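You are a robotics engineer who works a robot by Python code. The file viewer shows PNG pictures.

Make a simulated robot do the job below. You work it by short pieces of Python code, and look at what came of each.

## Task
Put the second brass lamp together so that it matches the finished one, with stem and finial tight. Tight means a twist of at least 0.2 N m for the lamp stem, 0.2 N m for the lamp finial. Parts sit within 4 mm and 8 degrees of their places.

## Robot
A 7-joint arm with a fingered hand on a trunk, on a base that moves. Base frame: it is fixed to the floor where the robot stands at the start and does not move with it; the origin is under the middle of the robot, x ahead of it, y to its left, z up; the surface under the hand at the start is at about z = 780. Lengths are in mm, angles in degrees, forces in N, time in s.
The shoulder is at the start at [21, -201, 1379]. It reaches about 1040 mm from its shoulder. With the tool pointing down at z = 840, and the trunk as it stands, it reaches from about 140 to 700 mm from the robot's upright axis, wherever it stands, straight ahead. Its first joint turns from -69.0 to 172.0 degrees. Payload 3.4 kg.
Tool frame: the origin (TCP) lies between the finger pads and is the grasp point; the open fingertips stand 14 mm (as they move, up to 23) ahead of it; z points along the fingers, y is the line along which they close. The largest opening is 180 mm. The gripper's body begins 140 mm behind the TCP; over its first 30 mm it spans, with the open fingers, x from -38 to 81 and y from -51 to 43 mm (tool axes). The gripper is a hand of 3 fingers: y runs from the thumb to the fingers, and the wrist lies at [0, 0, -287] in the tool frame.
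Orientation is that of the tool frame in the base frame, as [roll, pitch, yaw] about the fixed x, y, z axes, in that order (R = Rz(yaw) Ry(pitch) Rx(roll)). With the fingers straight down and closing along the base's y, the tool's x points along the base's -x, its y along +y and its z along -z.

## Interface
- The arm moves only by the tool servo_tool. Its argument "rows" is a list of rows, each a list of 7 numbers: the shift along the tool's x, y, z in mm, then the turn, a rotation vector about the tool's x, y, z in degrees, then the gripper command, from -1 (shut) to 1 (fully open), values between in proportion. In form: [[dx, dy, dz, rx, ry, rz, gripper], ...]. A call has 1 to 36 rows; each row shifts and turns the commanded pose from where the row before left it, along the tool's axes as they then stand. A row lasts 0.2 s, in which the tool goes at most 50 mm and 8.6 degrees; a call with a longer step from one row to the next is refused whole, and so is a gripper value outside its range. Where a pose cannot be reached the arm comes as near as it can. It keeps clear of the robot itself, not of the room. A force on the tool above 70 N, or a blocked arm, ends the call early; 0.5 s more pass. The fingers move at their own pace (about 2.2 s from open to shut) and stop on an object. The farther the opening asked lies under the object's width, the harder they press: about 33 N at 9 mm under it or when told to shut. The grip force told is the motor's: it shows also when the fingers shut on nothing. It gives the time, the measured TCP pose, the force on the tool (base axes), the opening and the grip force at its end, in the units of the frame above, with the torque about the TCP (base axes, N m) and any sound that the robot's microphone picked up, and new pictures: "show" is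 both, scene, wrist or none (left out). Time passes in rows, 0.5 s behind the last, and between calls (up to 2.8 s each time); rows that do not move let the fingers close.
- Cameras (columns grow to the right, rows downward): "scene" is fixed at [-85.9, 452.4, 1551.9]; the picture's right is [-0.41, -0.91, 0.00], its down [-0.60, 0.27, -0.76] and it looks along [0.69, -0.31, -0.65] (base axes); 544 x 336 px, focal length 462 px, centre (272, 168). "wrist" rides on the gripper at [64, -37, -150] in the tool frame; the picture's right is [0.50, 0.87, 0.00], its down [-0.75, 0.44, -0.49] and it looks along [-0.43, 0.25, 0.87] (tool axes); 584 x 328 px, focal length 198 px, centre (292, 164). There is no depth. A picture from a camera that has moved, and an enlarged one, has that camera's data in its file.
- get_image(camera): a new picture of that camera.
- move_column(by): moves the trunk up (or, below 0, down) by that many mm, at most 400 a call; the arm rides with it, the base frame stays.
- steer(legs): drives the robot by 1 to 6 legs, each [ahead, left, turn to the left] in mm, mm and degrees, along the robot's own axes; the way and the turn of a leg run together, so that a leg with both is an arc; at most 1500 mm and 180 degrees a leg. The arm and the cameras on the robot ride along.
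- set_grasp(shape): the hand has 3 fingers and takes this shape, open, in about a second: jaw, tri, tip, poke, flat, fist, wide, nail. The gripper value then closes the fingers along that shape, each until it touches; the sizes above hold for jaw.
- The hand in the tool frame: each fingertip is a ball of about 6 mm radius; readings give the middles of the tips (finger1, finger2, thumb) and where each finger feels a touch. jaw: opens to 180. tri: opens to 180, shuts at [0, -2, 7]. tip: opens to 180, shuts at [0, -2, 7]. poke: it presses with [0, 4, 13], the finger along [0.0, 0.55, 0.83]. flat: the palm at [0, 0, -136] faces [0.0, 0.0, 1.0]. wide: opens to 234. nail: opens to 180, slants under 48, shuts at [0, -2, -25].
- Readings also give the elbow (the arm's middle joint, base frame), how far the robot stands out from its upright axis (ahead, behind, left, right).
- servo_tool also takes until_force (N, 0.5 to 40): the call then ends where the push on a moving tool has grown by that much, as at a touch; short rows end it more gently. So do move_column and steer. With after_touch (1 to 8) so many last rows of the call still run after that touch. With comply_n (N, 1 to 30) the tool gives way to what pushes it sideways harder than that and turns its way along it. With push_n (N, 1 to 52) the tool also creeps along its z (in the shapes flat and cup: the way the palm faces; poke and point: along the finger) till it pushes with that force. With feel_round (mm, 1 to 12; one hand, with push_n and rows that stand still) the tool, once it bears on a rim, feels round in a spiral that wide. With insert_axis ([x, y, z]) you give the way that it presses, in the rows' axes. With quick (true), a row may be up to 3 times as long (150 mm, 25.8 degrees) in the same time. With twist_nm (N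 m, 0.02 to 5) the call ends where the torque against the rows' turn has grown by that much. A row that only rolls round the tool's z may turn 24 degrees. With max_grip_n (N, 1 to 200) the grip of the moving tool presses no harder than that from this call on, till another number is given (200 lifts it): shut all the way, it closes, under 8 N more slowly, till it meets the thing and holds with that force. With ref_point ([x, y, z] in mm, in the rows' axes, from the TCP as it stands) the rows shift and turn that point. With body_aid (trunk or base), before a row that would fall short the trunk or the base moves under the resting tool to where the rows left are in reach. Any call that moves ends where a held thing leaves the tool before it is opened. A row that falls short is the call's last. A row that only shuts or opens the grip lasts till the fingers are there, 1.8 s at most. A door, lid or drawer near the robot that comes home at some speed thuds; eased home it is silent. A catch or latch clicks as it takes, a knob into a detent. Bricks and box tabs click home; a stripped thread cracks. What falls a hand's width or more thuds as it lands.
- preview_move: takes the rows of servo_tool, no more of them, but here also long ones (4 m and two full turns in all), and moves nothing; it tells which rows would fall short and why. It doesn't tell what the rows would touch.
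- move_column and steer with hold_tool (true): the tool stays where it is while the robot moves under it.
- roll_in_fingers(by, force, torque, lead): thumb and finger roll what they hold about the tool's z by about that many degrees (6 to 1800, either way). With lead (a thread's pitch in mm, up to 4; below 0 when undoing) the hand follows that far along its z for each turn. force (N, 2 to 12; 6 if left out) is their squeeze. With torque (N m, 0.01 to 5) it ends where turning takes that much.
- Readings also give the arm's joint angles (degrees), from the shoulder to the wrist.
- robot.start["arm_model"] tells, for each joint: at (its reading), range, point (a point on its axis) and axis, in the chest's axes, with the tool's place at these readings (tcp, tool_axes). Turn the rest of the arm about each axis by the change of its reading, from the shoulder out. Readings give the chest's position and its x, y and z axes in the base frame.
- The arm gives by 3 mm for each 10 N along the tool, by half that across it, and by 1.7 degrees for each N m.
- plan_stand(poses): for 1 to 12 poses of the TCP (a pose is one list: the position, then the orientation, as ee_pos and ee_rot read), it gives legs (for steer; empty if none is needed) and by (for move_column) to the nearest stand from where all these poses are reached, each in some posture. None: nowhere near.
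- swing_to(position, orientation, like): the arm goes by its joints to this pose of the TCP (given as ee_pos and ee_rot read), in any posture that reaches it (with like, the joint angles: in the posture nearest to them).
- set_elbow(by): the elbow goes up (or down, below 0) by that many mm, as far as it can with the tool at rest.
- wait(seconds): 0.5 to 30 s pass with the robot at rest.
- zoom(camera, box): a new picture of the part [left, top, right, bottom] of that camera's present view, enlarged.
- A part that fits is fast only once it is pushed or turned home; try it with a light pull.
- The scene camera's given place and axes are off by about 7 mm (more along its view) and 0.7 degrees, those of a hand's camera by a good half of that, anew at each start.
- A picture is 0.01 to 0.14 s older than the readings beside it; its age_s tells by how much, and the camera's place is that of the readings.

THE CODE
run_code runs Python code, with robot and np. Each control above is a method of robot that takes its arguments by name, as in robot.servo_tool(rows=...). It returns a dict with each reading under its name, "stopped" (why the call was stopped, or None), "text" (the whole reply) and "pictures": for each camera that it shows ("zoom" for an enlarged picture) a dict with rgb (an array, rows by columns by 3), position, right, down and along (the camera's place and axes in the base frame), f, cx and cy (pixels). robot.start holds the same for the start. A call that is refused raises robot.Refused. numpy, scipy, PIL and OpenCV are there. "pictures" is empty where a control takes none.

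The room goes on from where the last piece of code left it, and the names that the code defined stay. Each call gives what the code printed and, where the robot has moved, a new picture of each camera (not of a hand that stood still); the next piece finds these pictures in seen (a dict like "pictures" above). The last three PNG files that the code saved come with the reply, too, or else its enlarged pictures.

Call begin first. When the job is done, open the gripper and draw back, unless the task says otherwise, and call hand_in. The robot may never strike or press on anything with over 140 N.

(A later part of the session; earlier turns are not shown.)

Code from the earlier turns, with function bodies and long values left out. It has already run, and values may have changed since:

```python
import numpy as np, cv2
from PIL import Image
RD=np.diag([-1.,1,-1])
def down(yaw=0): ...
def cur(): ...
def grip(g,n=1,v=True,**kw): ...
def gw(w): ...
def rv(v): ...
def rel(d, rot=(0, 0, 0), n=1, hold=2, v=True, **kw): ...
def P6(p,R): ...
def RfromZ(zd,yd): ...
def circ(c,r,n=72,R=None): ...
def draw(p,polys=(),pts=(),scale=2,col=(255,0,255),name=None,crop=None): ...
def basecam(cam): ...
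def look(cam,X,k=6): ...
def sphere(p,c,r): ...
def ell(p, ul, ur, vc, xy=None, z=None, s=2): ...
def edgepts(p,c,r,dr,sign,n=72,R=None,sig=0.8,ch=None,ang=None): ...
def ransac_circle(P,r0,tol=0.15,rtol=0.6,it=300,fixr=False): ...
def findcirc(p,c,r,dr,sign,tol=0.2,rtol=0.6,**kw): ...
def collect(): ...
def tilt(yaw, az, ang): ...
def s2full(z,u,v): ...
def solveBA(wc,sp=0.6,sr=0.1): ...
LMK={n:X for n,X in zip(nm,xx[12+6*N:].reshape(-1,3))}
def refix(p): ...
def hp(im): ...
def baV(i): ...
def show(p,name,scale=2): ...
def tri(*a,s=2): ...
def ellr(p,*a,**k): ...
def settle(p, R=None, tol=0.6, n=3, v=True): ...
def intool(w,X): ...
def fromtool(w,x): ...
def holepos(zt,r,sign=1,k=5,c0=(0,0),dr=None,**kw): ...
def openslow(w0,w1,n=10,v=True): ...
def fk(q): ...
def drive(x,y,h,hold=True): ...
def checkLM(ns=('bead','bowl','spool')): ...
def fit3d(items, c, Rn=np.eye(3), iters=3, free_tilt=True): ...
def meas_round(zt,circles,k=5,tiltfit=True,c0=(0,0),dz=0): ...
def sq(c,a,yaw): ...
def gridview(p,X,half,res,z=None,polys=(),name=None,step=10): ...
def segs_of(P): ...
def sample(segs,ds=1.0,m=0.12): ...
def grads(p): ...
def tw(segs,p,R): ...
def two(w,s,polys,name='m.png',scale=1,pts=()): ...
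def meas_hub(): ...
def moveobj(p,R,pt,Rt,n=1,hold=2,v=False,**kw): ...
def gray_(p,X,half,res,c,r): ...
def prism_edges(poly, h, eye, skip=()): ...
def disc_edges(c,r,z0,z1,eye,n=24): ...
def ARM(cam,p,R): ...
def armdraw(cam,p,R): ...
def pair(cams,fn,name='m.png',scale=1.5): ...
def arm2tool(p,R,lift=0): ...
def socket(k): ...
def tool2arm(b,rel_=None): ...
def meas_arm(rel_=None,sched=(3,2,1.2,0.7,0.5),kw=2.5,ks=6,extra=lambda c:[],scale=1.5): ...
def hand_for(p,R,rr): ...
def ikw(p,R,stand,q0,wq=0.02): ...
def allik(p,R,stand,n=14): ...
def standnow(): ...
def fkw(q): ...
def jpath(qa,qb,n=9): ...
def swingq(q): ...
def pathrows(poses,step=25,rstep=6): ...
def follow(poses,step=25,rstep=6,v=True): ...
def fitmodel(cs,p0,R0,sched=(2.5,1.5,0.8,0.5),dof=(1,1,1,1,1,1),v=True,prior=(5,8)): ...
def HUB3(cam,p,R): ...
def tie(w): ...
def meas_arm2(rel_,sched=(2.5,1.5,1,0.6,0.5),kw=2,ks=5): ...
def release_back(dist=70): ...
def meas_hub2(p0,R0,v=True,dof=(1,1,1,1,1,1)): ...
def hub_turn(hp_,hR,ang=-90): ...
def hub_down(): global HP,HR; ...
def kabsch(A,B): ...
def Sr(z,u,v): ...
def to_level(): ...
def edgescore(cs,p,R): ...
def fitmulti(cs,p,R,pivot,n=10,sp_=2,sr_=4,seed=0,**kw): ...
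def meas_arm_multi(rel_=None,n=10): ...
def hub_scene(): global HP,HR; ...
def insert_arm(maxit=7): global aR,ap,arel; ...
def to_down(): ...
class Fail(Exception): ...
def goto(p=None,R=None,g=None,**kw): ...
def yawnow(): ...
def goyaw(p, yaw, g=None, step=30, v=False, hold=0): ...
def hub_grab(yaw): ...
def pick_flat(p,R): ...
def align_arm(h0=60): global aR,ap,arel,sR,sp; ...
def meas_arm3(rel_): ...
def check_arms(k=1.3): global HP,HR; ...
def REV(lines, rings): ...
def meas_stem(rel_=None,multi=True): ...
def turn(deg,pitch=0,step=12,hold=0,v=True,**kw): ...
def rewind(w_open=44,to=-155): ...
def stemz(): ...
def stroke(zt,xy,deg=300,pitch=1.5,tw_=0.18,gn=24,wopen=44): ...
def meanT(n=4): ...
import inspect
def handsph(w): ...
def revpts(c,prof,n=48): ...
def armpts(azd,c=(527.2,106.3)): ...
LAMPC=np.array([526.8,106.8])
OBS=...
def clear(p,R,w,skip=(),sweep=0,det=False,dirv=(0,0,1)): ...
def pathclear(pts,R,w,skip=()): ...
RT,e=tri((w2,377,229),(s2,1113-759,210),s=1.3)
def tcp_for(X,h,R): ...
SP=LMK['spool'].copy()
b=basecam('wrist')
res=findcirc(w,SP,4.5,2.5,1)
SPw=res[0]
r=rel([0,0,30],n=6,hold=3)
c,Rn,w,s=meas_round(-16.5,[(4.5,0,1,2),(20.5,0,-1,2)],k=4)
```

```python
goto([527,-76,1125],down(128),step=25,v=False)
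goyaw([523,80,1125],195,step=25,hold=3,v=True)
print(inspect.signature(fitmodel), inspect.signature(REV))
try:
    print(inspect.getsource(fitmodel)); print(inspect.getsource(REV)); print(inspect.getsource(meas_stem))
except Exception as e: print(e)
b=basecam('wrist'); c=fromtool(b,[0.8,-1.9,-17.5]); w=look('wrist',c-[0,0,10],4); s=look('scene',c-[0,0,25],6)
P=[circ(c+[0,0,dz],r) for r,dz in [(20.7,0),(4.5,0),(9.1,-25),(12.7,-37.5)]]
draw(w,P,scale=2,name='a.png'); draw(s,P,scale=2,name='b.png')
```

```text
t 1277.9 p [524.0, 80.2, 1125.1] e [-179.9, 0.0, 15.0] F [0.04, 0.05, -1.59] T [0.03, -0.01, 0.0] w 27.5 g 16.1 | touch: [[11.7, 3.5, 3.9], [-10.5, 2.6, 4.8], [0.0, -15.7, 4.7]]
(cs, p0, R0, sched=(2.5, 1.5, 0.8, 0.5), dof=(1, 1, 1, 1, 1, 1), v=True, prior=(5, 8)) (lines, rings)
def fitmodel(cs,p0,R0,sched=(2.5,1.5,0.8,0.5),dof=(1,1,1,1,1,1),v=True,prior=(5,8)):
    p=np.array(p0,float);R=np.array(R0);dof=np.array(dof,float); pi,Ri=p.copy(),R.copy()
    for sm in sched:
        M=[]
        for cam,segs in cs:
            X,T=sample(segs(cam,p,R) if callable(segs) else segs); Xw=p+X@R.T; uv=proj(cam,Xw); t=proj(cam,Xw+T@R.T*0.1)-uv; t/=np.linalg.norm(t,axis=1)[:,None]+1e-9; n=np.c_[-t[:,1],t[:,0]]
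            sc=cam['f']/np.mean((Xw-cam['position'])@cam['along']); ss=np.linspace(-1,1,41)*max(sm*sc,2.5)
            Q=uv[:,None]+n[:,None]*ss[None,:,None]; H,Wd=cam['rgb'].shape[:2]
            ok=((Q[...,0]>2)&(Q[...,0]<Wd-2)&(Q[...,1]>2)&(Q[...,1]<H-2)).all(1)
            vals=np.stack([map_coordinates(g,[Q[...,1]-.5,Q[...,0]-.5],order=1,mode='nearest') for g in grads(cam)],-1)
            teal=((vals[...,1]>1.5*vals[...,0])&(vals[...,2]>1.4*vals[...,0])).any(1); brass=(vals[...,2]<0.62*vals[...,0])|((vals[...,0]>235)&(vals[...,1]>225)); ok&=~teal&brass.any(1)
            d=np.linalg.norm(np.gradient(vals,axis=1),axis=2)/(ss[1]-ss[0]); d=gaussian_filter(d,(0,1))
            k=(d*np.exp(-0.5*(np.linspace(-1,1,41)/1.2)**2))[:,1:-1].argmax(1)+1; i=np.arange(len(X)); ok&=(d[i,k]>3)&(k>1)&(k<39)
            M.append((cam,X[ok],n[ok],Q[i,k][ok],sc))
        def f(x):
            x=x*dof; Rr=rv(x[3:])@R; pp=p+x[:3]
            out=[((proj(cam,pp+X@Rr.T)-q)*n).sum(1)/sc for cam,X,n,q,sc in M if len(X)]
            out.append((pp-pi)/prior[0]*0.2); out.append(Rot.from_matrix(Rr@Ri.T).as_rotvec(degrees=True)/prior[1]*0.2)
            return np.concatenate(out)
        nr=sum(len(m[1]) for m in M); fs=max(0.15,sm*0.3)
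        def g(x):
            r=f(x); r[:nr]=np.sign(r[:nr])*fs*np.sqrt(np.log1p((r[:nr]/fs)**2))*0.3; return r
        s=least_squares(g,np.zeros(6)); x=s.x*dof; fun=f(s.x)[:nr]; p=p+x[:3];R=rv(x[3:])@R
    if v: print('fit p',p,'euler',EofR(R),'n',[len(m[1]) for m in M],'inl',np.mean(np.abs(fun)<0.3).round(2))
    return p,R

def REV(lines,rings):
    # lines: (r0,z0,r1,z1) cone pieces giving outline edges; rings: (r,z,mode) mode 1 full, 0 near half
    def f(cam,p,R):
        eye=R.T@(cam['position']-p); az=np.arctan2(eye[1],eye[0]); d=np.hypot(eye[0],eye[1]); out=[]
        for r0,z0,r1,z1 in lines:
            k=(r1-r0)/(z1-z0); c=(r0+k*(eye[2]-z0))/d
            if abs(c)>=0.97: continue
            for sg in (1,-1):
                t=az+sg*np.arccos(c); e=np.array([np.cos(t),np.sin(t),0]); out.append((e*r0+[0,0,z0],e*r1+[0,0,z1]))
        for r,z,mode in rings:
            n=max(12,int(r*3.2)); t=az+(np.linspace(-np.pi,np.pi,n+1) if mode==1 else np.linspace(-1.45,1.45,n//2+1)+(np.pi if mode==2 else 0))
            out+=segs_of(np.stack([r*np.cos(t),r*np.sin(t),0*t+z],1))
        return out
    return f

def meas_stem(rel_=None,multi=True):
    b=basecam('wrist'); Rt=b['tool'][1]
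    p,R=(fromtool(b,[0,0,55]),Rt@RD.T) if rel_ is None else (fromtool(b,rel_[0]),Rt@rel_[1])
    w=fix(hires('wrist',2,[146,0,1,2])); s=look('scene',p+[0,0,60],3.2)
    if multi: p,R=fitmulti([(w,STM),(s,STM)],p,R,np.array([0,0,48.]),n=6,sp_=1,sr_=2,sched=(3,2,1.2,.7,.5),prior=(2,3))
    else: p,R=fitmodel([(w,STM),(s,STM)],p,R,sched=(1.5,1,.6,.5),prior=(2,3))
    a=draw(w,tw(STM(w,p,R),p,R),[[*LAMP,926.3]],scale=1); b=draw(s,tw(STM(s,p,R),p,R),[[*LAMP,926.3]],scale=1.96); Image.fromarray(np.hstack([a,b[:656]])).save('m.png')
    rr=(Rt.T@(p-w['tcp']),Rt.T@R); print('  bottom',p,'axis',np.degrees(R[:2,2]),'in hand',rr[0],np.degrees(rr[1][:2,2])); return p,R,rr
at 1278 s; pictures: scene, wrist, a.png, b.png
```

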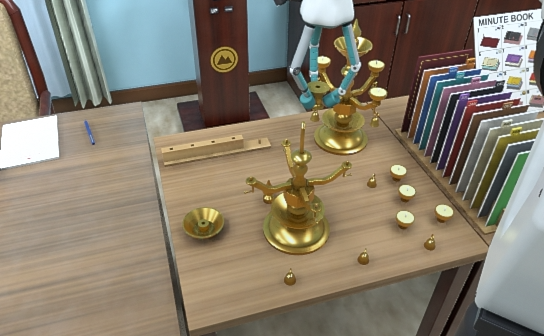

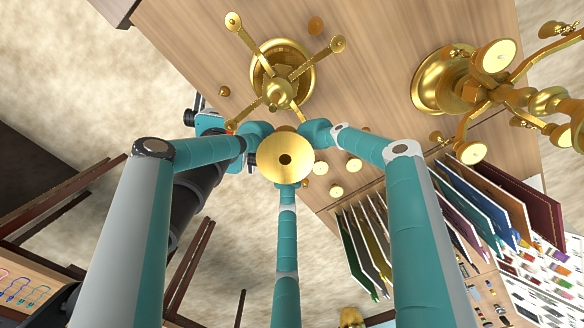

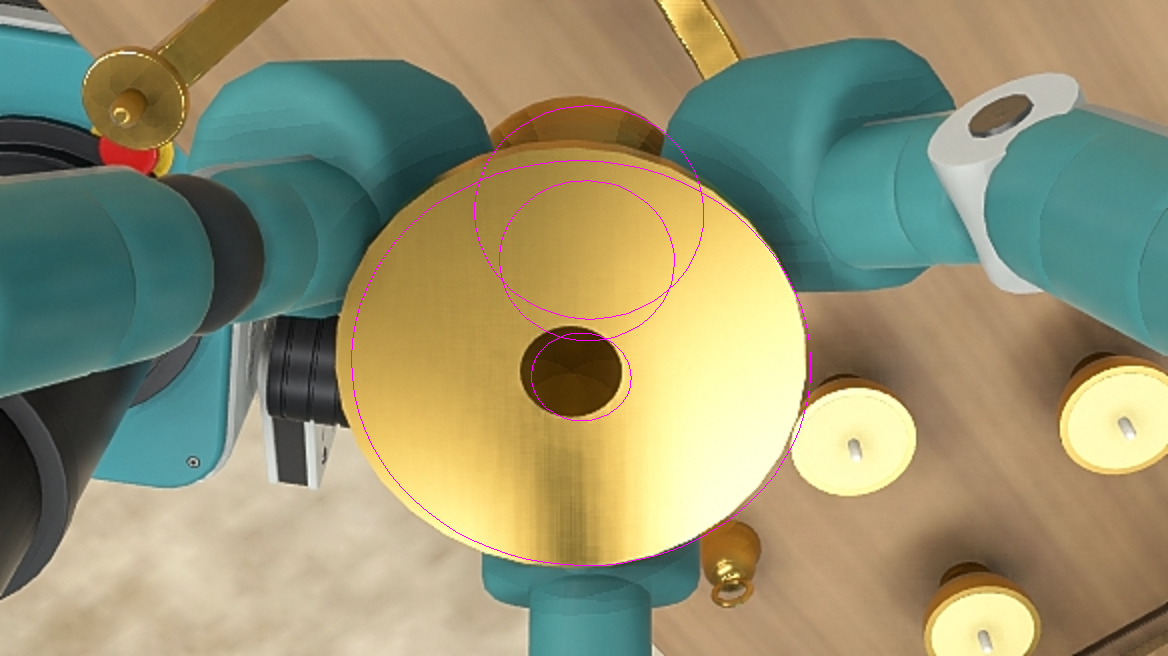

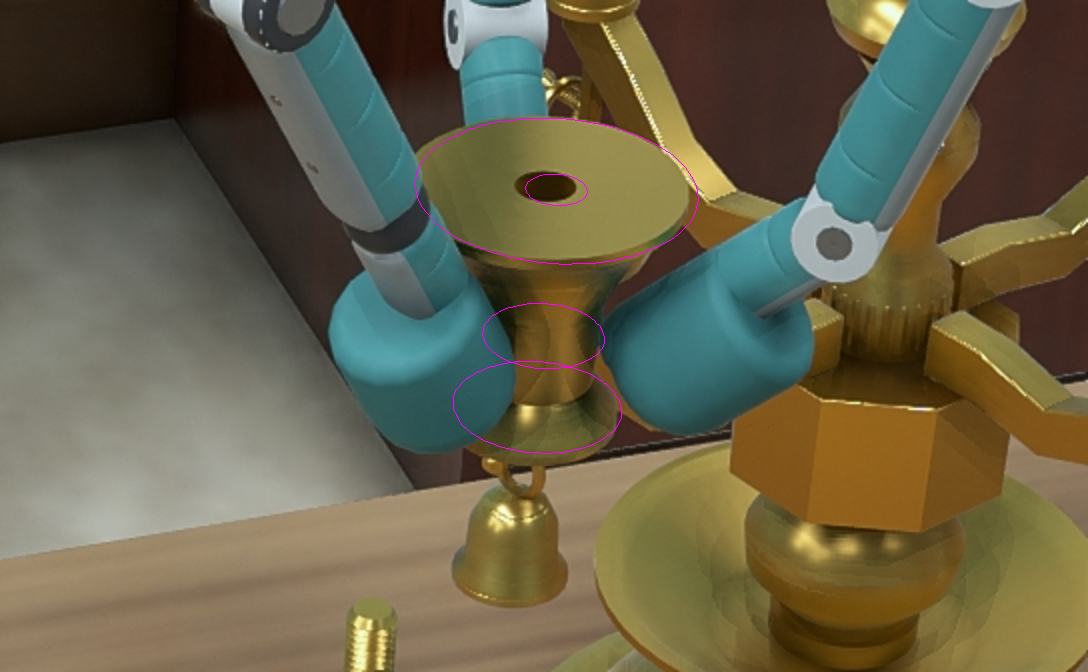

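```python
SPM=REV([(9.1,9,9.1,17)],[(4.5,40,1),(20.5,39.7,2),(12.9,0.8,0),(9.1,7.6,0)])
SPMw=REV([],[(4.5,40,1),(20.5,39.7,2),(12.9,0.8,0)])
def meas_part(Ms,Mw,rel_,H,kw=4,ks=6,sched=(2,1.2,.7,.5),prior=(2,4),name='m.png',dof=(1,1,1,1,1,0)):
    b=basecam('wrist'); Rt=b['tool'][1]; p,R=fromtool(b,rel_[0]),Rt@rel_[1]
    w=look('wrist',p+R[:,2]*H*0.7,kw); s=look('scene',p+R[:,2]*H*0.4,ks)
    p,R=fitmodel([(w,Mw),(s,Ms)],p,R,sched=sched,prior=prior,dof=dof,v=False)
    a=draw(w,tw(Mw(w,p,R),p,R),scale=1.3); b_=draw(s,tw(Ms(s,p,R),p,R),scale=1.3); Image.fromarray(np.hstack([a,b_[:len(a)]])).save(name)
    rr=(Rt.T@(p-w['tcp']),Rt.T@R); print('  bottom',p,'axis',np.degrees(R[:2,2]),'in hand',rr[0],np.degrees(rr[1][:2,2])); return p,R,rr
p,R,rs=meas_part(SPM,SPMw,(np.array([0.8,-2.5,22.5]),RD.T),40)
p,R,rs=meas_part(SPM,SPMw,rs,40,sched=(1,.7,.5))
```

```text
bottom [ 523.25   83.66 1104.24] axis [0.58 0.45] in hand [ 0.91 -3.12 21.21] [ 0.68 -0.38]
  bottom [ 523.15   83.71 1104.22] axis [0.72 0.43] in hand [ 0.82 -3.19 21.22] [ 0.8  -0.33]
at 1278 s; pictures: m.png
```

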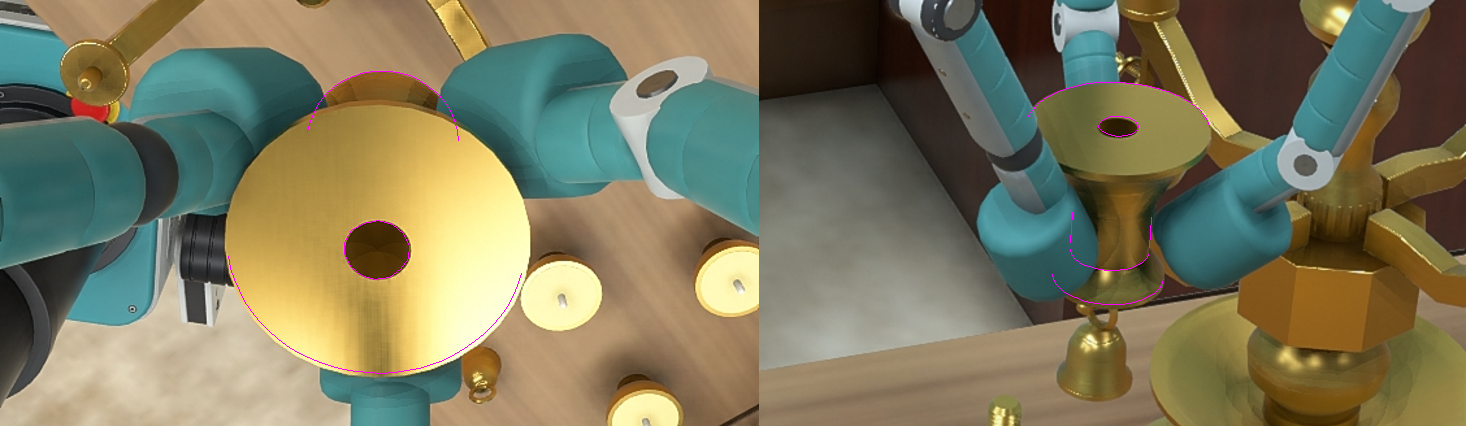

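```python
RODM=REV([(4,-45,4,-15)],[(2.85,0,1),(3.95,-1.2,2)])
def meas_rod(p0=None):
    p0=RT if p0 is None else p0
    w=look('wrist',p0,8); s=look('scene',p0-[0,0,15],8)
    p,R=fitmodel([(w,REV([],[(2.85,0,1),(3.95,-1.2,2)])),(s,RODM)],p0,np.eye(3),sched=(1.2,.8,.5),dof=(1,1,1,0,0,0),prior=(2,2),v=False)
    two(w,s,tw(RODM(w,p,R),p,R)+tw(RODM(s,p,R),p,R),name='b.png',scale=1.3); print('rod top',p); return p
RT2=meas_rod()
Rq=down(195); Rq=rv([0.43,-0.72,0])@cur()[1]; print(np.degrees((Rq@rs[1])[:2,2]))
T0=tcp_for([RT2[0],RT2[1],RT2[2]+6],rs[0],Rq); print(T0)
goto(T0+[0,0,6],Rq,step=8,hold=1,v=False); settle(T0,Rq,tol=0.5)
p,R,rs=meas_part(SPM,SPMw,rs,40,sched=(1,.7,.5))
```

```text
rod top [ 526.32  106.91 1073.65]
[-0.  0.]
[ 526.1   103.41 1100.84]
tcp [ 525.9   104.06 1100.38] err [ 0.2  -0.65  0.46]
  bottom [ 526.3   107.05 1079.6 ] axis [-1.03  0.96] in hand [ 0.79 -2.67 20.82] [ 0.25 -1.49]
at 1282 s; pictures: scene, wrist, b.png, m.png
```

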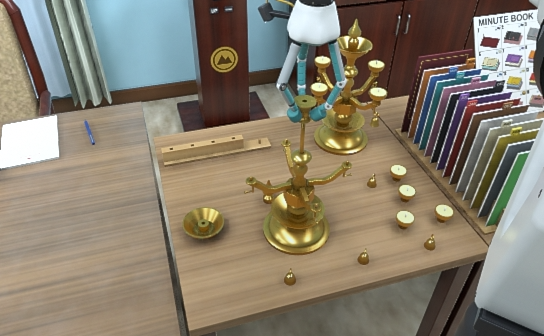

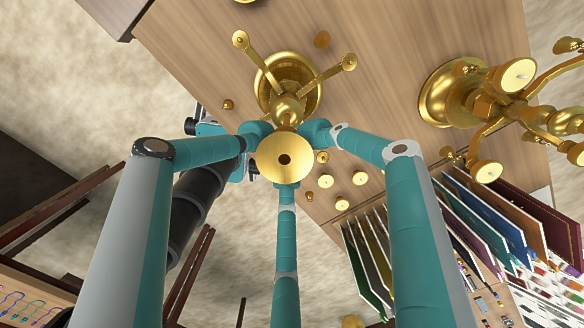

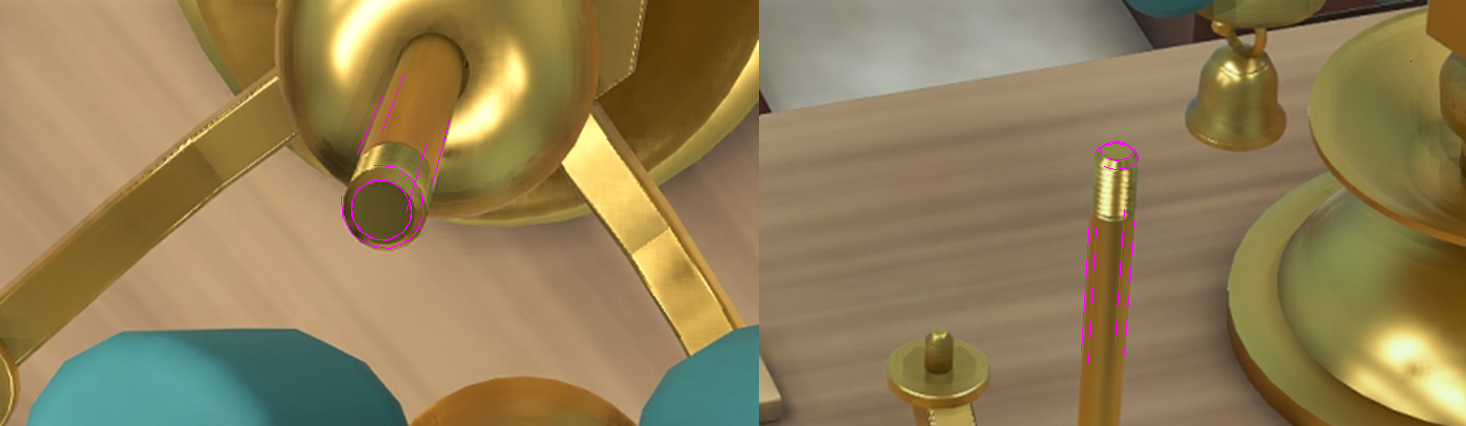

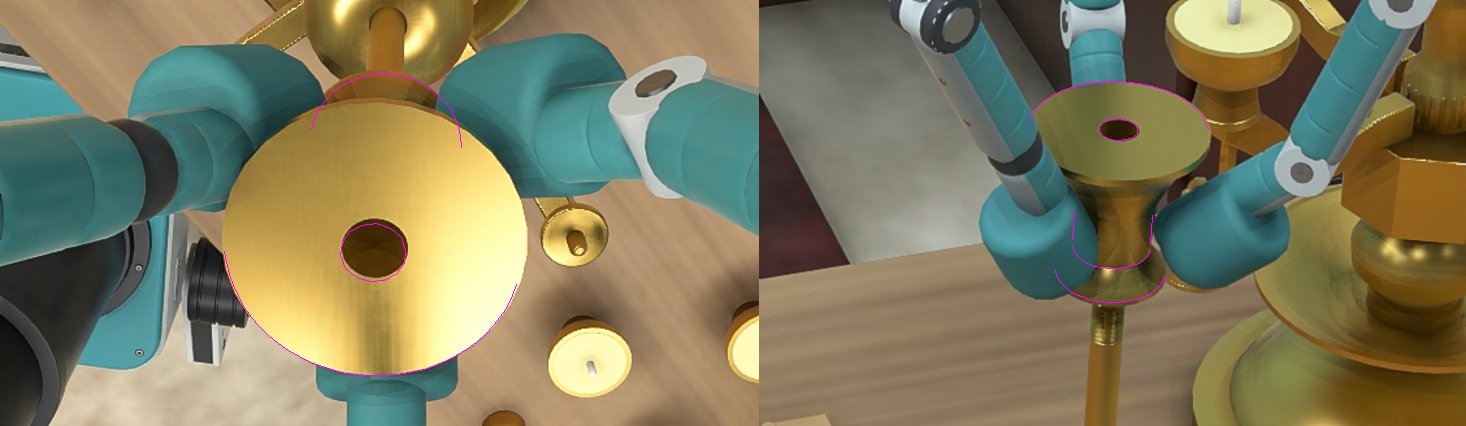

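```python
r=rel([0,0,-27],n=20,hold=2,until_force=3)
p,R,rs2=meas_part(SPM,SPMw,rs,40,sched=(1.5,1,.7,.5))
```

```text
t 1286.1 p [526.4, 102.6, 1075.0] e [-179.7, -1.0, 14.9] F [0.37, -0.27, -1.25] T [-0.02, 0.03, 0.04] w 26.6 g 15.9 | touch: [[10.5, 3.4, 3.8], [-10.0, 3.2, 3.9], [0.0, -14.7, 4.9]]
  bottom [ 526.32  106.82 1053.87] axis [-0.27 -0.65] in hand [ 0.69 -3.6  21.  ] [0.57 0.26]
at 1286 s; pictures: scene, wrist, m.png
```

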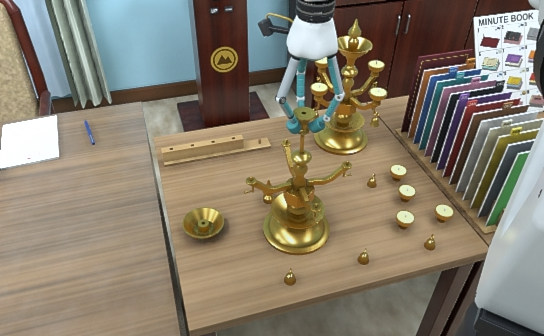

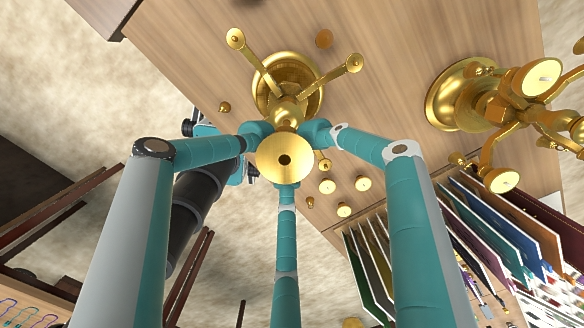

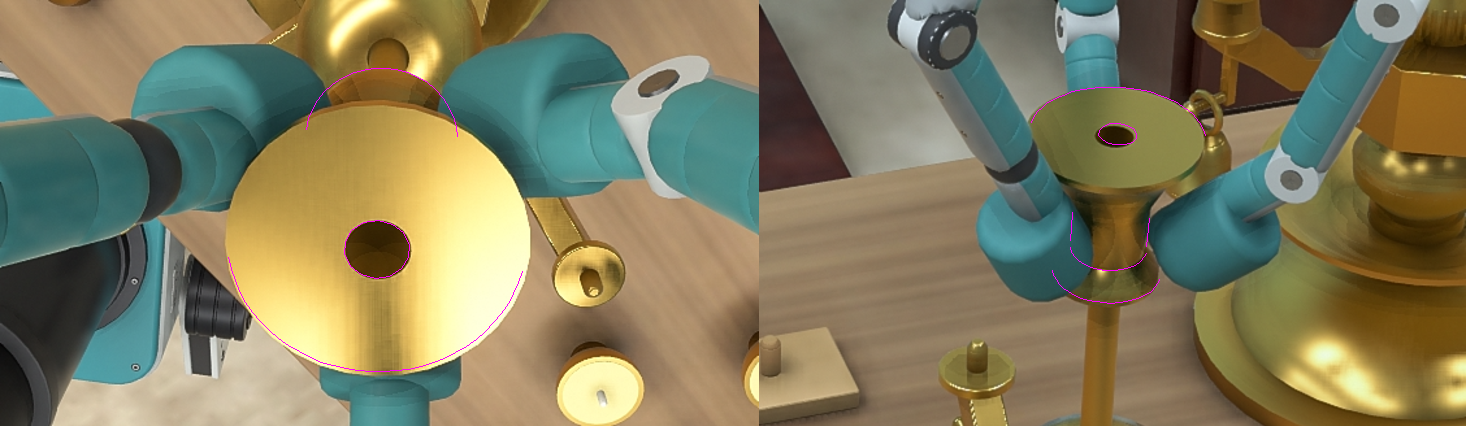

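```python
r=rel([0.2,0.2,-46],n=23,hold=2,until_force=4)
if not r['stopped']: r=rel([0,0,-9],n=9,hold=2,until_force=3)
p,R,rs2=meas_part(SPM,SPMw,rs,40,sched=(1.5,1,.7,.5))
```

```text
t 1291.3 p [528.5, 103.7, 1028.1] e [-179.7, -1.0, 14.9] F [-1.65, -0.37, -0.94] T [0.01, -0.02, 0.01] w 27.6 g 16.0 | touch: [[10.7, 3.3, 3.2], [-10.6, 2.8, 4.3], [0.0, -14.7, 3.5]]
t 1294.0 p [528.4, 103.1, 1022.9] e [-179.7, -1.0, 14.9] F [-1.61, 0.14, 1.58] T [-0.01, -0.02, -0.02] w 27.6 g 16.5 | touch: [[10.1, 3.1, 3.7], [-10.3, 2.3, 3.8], [-0.3, -14.5, 4.1]] stopped in row 11: the force on the tool changed by as much as was asked; the commanded pose now lies on the row's line, as far along as the tool got
  bottom [ 527.51  106.9  1002.19] axis [-1.67  0.37] in hand [ 0.09 -2.92 20.42] [-0.52 -1.08]
at 1294 s; pictures: scene, wrist, m.png
```

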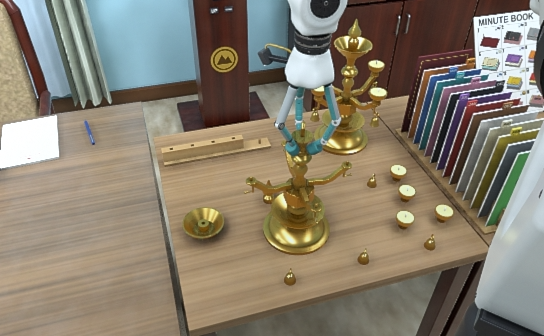

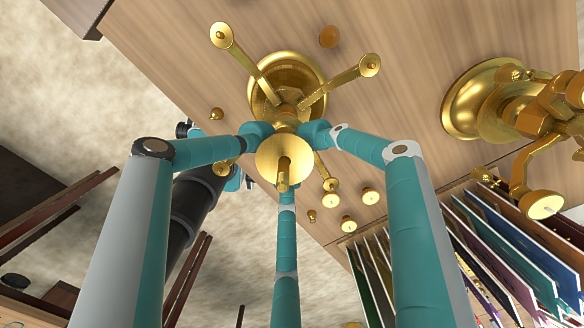

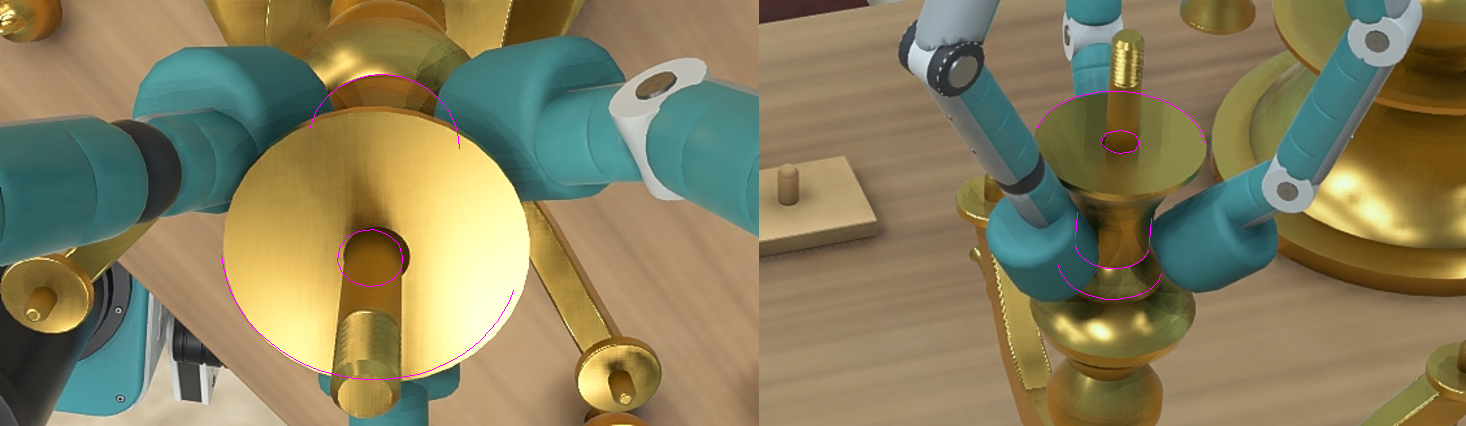

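```python
rel([-0.8,0,0.3],hold=1,v=False)
openslow(20,54,10)
p=cur()[0]; goto([526.5,106.5,1030],down(195),step=3,v=False); goto([526.5,106.5,1110],down(195),step=15,hold=1)
del OBS['spool']; OBS['top']=revpts(LAMPC,[(10,981),(21,991),(8,1001),(12,1003),(9,1020),(21,1041)])
BW=LMK['bowl'].copy()
print(clear(np.array([BW[0],BW[1],802.]),down(195),34,skip=('bowl',),sweep=300,det=True))
goto([BW[0],BW[1],1100],down(195),gw(33),step=25,v=False)
goto([BW[0],BW[1],840],down(195),step=25,hold=2)
w=look('wrist',BW,2.5); s=look('scene',BW,5); res=findcirc(w,BW,4.5,2.5,1); print(res[:2]); BWw=res[0]
two(w,s,[circ(BWw,4.5),circ(BWw,11.8),circ(BWw+[0,0,2.4],45.5),circ(BWw-[0,0,17],21)],scale=1.3)
```

```text
t 1297.4 p [528.0, 104.8, 1021.6] e [-179.7, -1.0, 14.9] F [-0.12, -0.08, -0.3] T [-0.01, 0.0, 0.01] w 55.7 g 0.1 | 
t 1300.1 p [526.6, 105.8, 1110.2] e [179.9, -0.1, 15.0] F [-0.2, -0.4, 0.7] T [-0.01, -0.01, -0.01] w 55.8 g 0.0 | 
{}
t 1305.7 p [607.6, 298.1, 841.1] e [-179.8, 0.2, 15.0] F [-0.04, 0.05, 0.12] T [-0.02, -0.02, -0.01] w 32.5 g 0.0 | 
(array([607.95, 296.48, 800.61]), np.float64(4.59684379031027))
at 1306 s; pictures: scene, wrist, m.png
```

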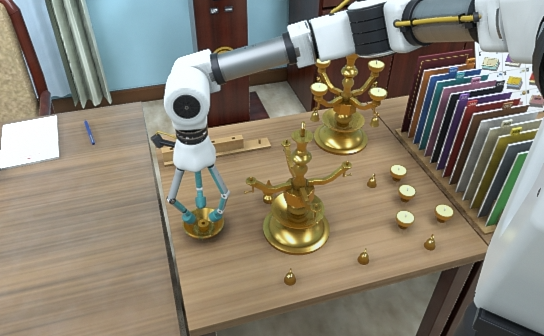

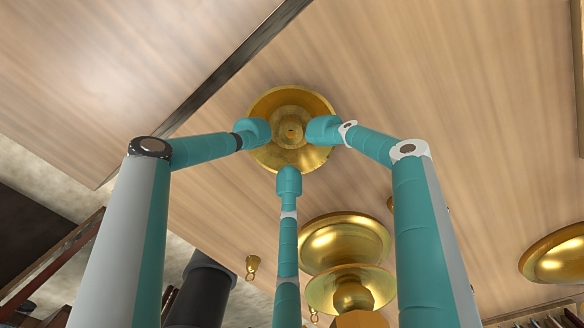

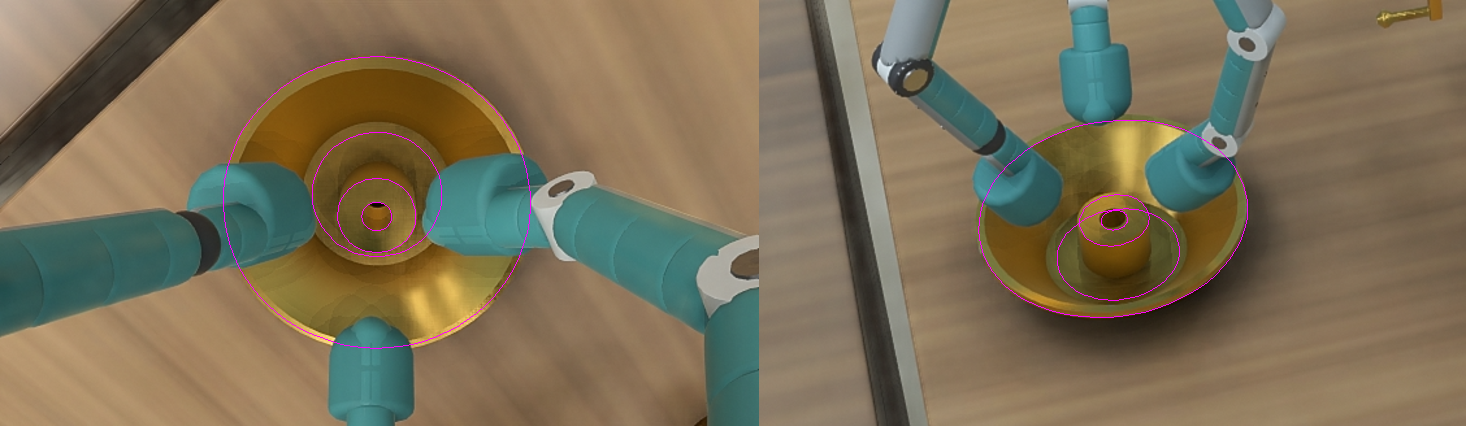

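```python
goto([BWw[0],BWw[1],818],down(195),step=8,hold=1,v=False); settle([BWw[0],BWw[1],817],down(195),tol=0.7)
w=look('wrist',BW,5); res=findcirc(w,BWw,4.5,2,1); print(res[:2]); BWw=res[0]
r=goto([BWw[0],BWw[1],800.5],down(195),step=3,until_force=2.5,hold=2); print(basecam('wrist')['tcp'])
r=grip(-1,5,max_grip_n=18); print(r['fingertips'])
r=rel([0,0,25],n=6,hold=3); print(r['fingertips'])
BWM=REV([],[(4.5,20.1,1),(11.9,20.1,2),(45.5,22.5,2),(45.5,22,0)])
p,R,rb=meas_part(BWM,BWM,(np.array([0,-1,20.]),RD.T),20,kw=2.2,ks=5)
```

```text
tcp [607.89 296.03 817.04] err [ 0.06  0.46 -0.04]
(array([610.44, 297.09, 800.61]), np.float64(4.573844213788214))
t 1311.1 p [610.6, 297.1, 799.3] e [-179.9, 0.0, 15.1] F [0.33, 0.35, 1.0] T [-0.02, -0.01, 0.01] w 32.0 g 0.0 | touch: [[25.8, 19.0, 7.7], [-30.1, 12.6, 7.7], -]
[609.04 296.78 799.49]
t 1314.1 p [609.8, 297.0, 799.6] e [-179.9, 0.0, 15.1] F [-0.18, 0.04, 0.29] T [0.02, -0.01, 0.01] w 20.0 g 17.7 | touch: [[10.0, 5.0, 6.1], [-9.3, 5.7, 7.2], [-0.7, -12.1, 6.2]]
[[11.5, 8.3, 7.2], [-11.9, 6.1, 7.1], [0.2, -15.5, 5.7]]
t 1315.9 p [609.9, 297.0, 825.0] e [-179.9, 0.0, 15.0] F [0.0, -0.16, -2.85] T [-0.02, -0.01, 0.0] w 20.5 g 17.8 | touch: [[9.9, 4.9, 6.5], [-8.9, 3.7, 6.9], [-0.2, -12.4, 5.9]]
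[[13.0, 7.4, 6.6], [-11.9, 6.1, 7.1], [0.1, -16.2, 5.3]]
  bottom [609.8  299.56 807.15] axis [-0.77 -1.69] in hand [ 1.42 -1.54 17.55] [-1.18  1.33]
at 1316 s; pictures: scene, wrist, m.png
```

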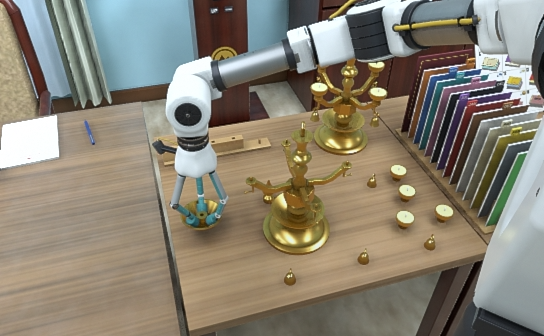

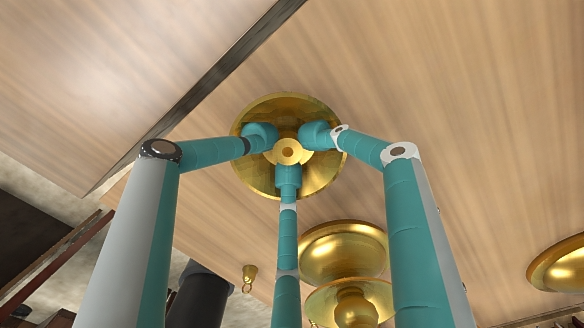

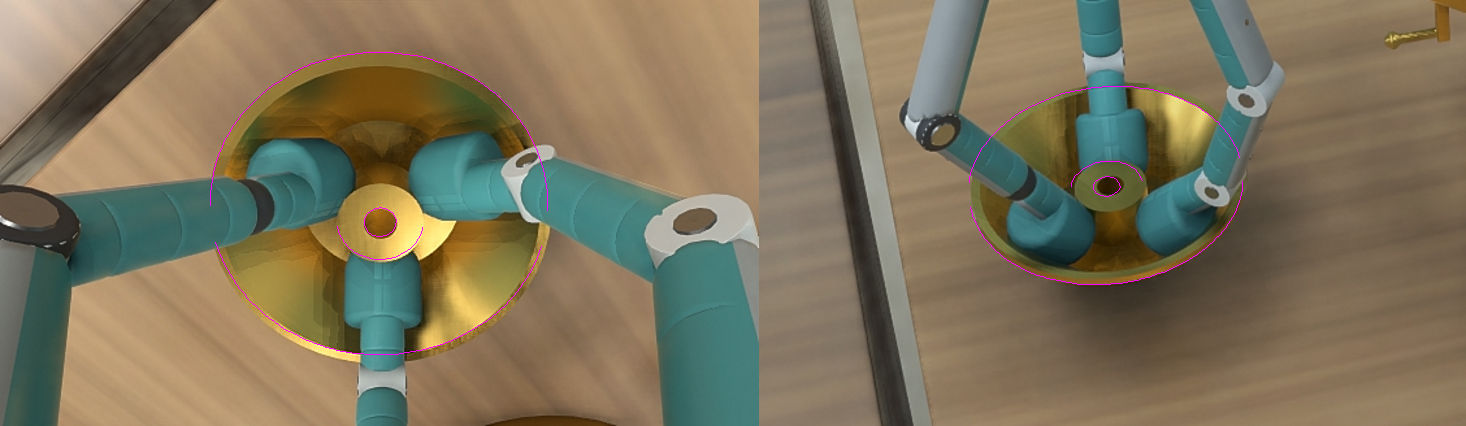

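```python
s_tab=s
goto([610,297,1118],down(195),step=25,v=False)
goto([526,104,1112],down(195),step=20,hold=3)
# rim profile from the table picture
Pf=edgepts(s_tab,np.array([609.25,296.87,804.]),45.5,3,-1,n=120)
d=Pf-s_tab['position']; az=np.degrees(np.arctan2(Pf[:,1]-296.87,Pf[:,0]-609.25))
draw(s_tab,[circ([609.25,296.87,805.],45.7),circ([609.25,296.87,803.],45.7),circ([609.25,296.87,805.],42)],scale=2.5,name='a.png')
b=basecam('wrist'); c=fromtool(b,rb[0]); w=look('wrist',c+[0,0,20],2.2); s=look('scene',c+[0,0,5],5)
two(w,s,[circ(c+[0,0,20],4.5),circ(c+[0,0,24.5],45.7)],scale=1.3,name='b.png')
```

```text
t 1322.5 p [525.6, 105.2, 1109.8] e [-179.8, -0.1, 15.1] F [0.07, -0.19, -2.89] T [0.0, 0.03, 0.03] w 20.6 g 17.8 | touch: [[9.8, 3.7, 7.7], [-9.8, 3.4, 7.4], [0.2, -12.8, 7.2]]
at 1323 s; pictures: scene, wrist, a.png, b.png
```

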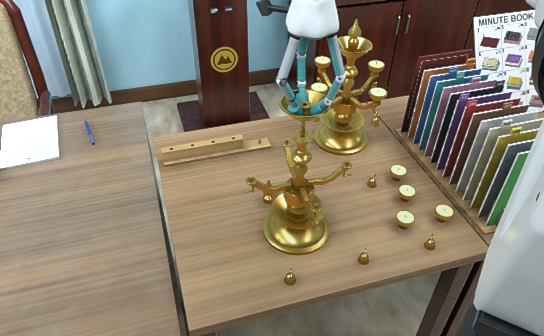

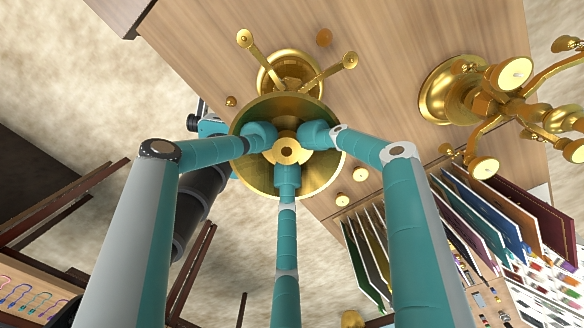

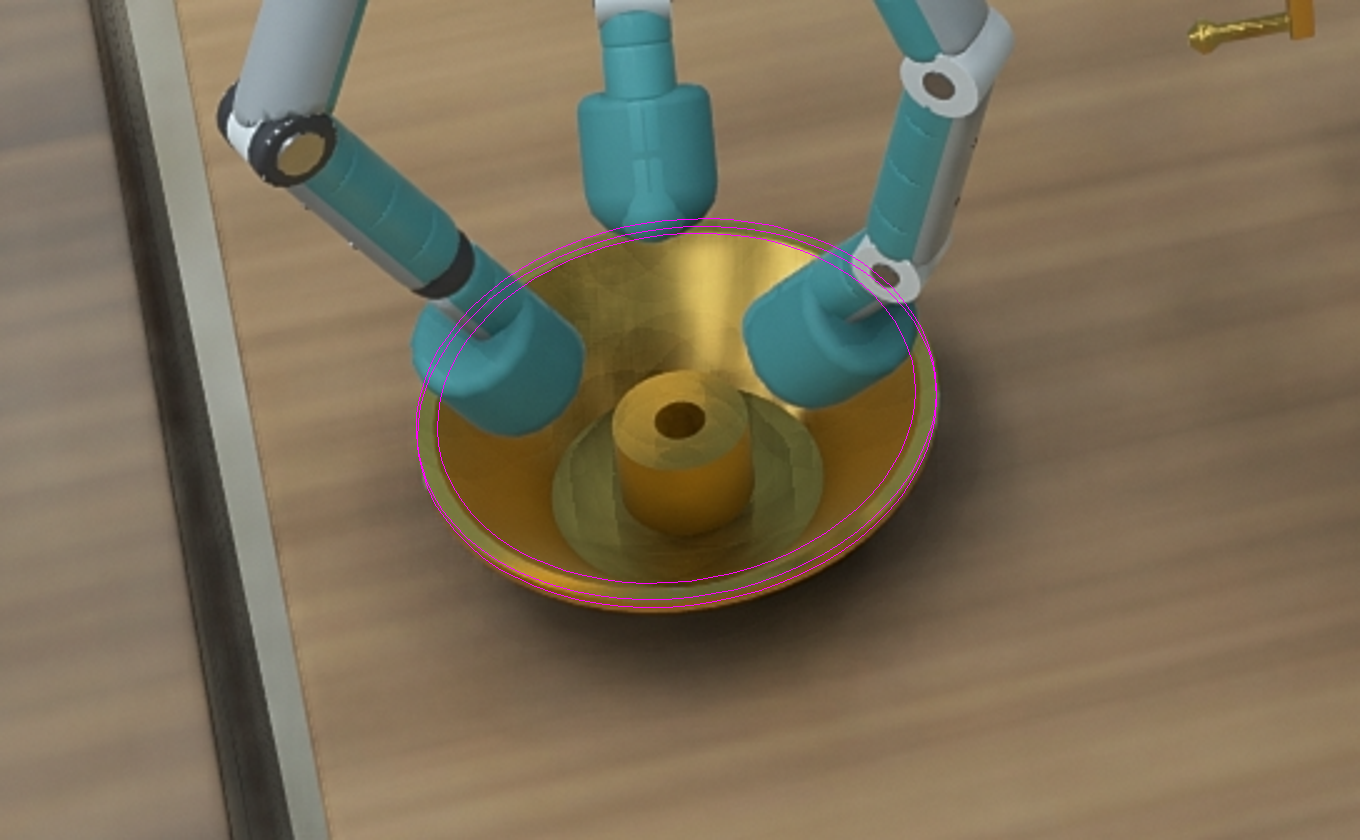

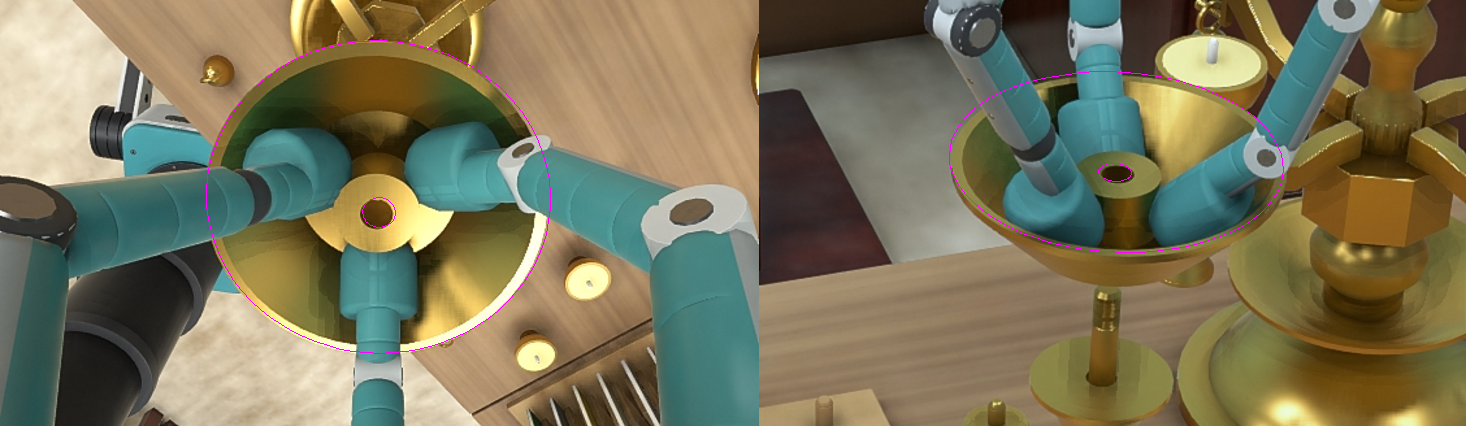

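```python
BWM=REV([],[(4.5,20.1,1),(11.9,20.1,2),(45.7,24.4,2),(42,24.5,1)])
p,R,rb=meas_part(BWM,BWM,(rb[0],RD.T),20,kw=2.2,ks=5,sched=(1.2,.8,.5))
Rq=cur()[1]; ax=R[:,2]; Rq=rv(np.degrees(np.cross(ax,[0,0,1])))@Rq
T0=tcp_for([526.3,106.9,1079],rb[0],Rq); goto(T0+[0,0,4],Rq,step=6,hold=1,v=False); settle(T0,Rq,tol=0.5)
p,R,rb=meas_part(BWM,BWM,rb,20,kw=2.2,ks=5,sched=(1.2,.8,.5))
```

```text
bottom [ 524.74  107.53 1092.78] axis [1.14 1.4 ] in hand [ 0.59 -1.83 17.54] [ 1.56 -1.25]
tcp [ 526.2   104.55 1096.93] err [-0.36 -0.07 -0.46]
  bottom [ 526.21  106.56 1079.23] axis [-0.83  2.06] in hand [ 0.04 -1.65 17.74] [ 1.34 -3.1 ]
at 1326 s; pictures: scene, wrist, m.png
```

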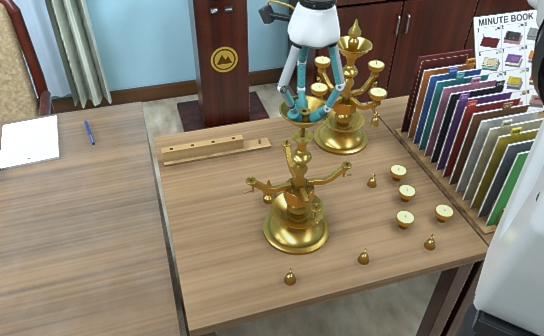

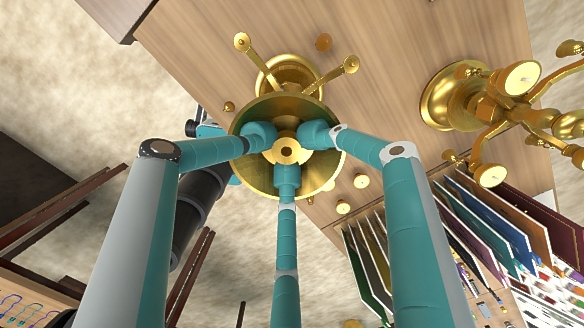

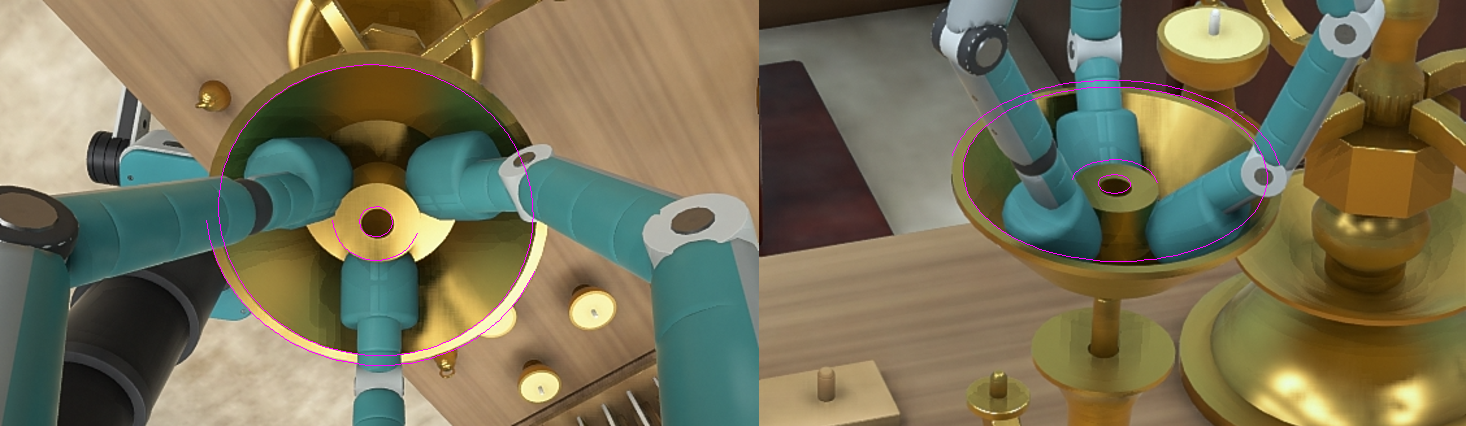

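```python
BWM=REV([],[(4.5,20.1,1),(11.9,20.1,1),(45.7,24.4,2),(42,24.5,1),(45.7,22,0)])
BWw_=REV([],[(4.5,20.1,1),(11.9,20.1,1),(45.7,24.4,2),(42,24.5,1),(45.7,23.5,0)])
b=basecam('wrist'); w=look('wrist',p+[0,0,20],2); s=look('scene',p+[0,0,15],6)
for tl in [(0,0),(1.5,0),(-1.5,0),(0,1.5),(0,-1.5),(0,3)]:
    R0=rv([*tl,0]); p1,R1=fitmodel([(w,BWw_),(s,BWM)],p+R[:,2]*20-R0[:,2]*20,R0,sched=(2,1.2,.7,.5),dof=(1,1,1,1,1,0),prior=(2,4)); print(np.degrees(R1[:2,2]))
a=draw(w,tw(BWw_(w,p1,R1),p1,R1),scale=1.3); b_=draw(s,tw(BWM(s,p1,R1),p1,R1),scale=1.3); Image.fromarray(np.hstack([a,b_[:len(a)]])).save('m.png')
```

```text
fit p [ 525.64  106.74 1078.38] euler [-0.52  0.54 -0.  ] n [275, 206] inl 0.56
[0.54 0.52]
fit p [ 525.77  107.08 1078.81] euler [ 0.53  0.31 -0.  ] n [269, 202] inl 0.58
[ 0.31 -0.53]
fit p [ 525.63  106.73 1078.38] euler [-0.52  0.53  0.  ] n [275, 206] inl 0.54
[0.53 0.52]
fit p [ 525.78  107.09 1078.83] euler [ 0.61  0.32 -0.  ] n [269, 193] inl 0.59
[ 0.32 -0.61]
fit p [ 525.65  106.76 1078.39] euler [-0.5   0.51  0.01] n [272, 205] inl 0.56
[0.51 0.5 ]
fit p [ 525.58  106.79 1078.43] euler [-0.38  0.66 -0.02] n [272, 204] inl 0.57
[0.66 0.38]
at 1326 s; pictures: m.png
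```

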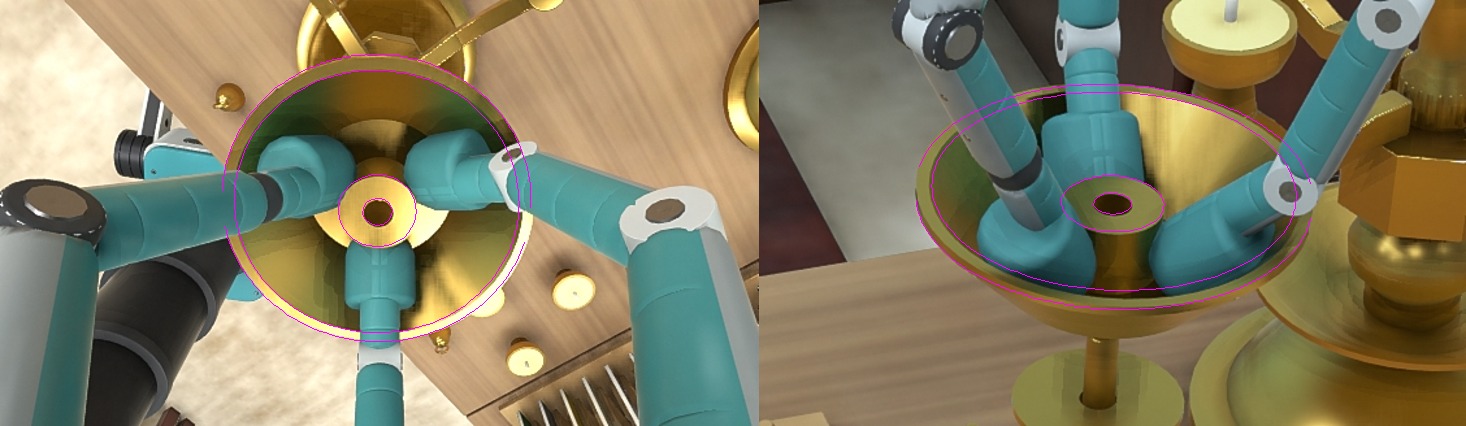

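```python
rb=(cur()[1].T@(p1-w['tcp']),cur()[1].T@R1)
r=rel([0.4,0.1,-24],n=18,hold=2,until_force=3)
p,R,rb2=meas_part(BWM,BWw_,rb,20,kw=2,ks=6,sched=(2,1.2,.7,.5))
```

```text
t 1329.3 p [526.5, 106.2, 1079.1] e [-179.0, -1.6, 15.1] F [0.5, -0.2, -1.9] T [-0.02, 0.01, 0.01] w 20.5 g 18.1 | touch: [[10.3, 3.2, 5.4], [-9.6, 2.8, 6.4], [-0.6, -14.1, 6.7]] stopped in row 16: the force on the tool changed by as much as was asked; the commanded pose now lies on the row's line, as far along as the tool got
  bottom [ 526.    107.9  1061.36] axis [-0.14  1.19] in hand [-0.09 -1.51 18.03] [ 1.77 -2.19]
at 1329 s; pictures: scene, wrist, m.png
```

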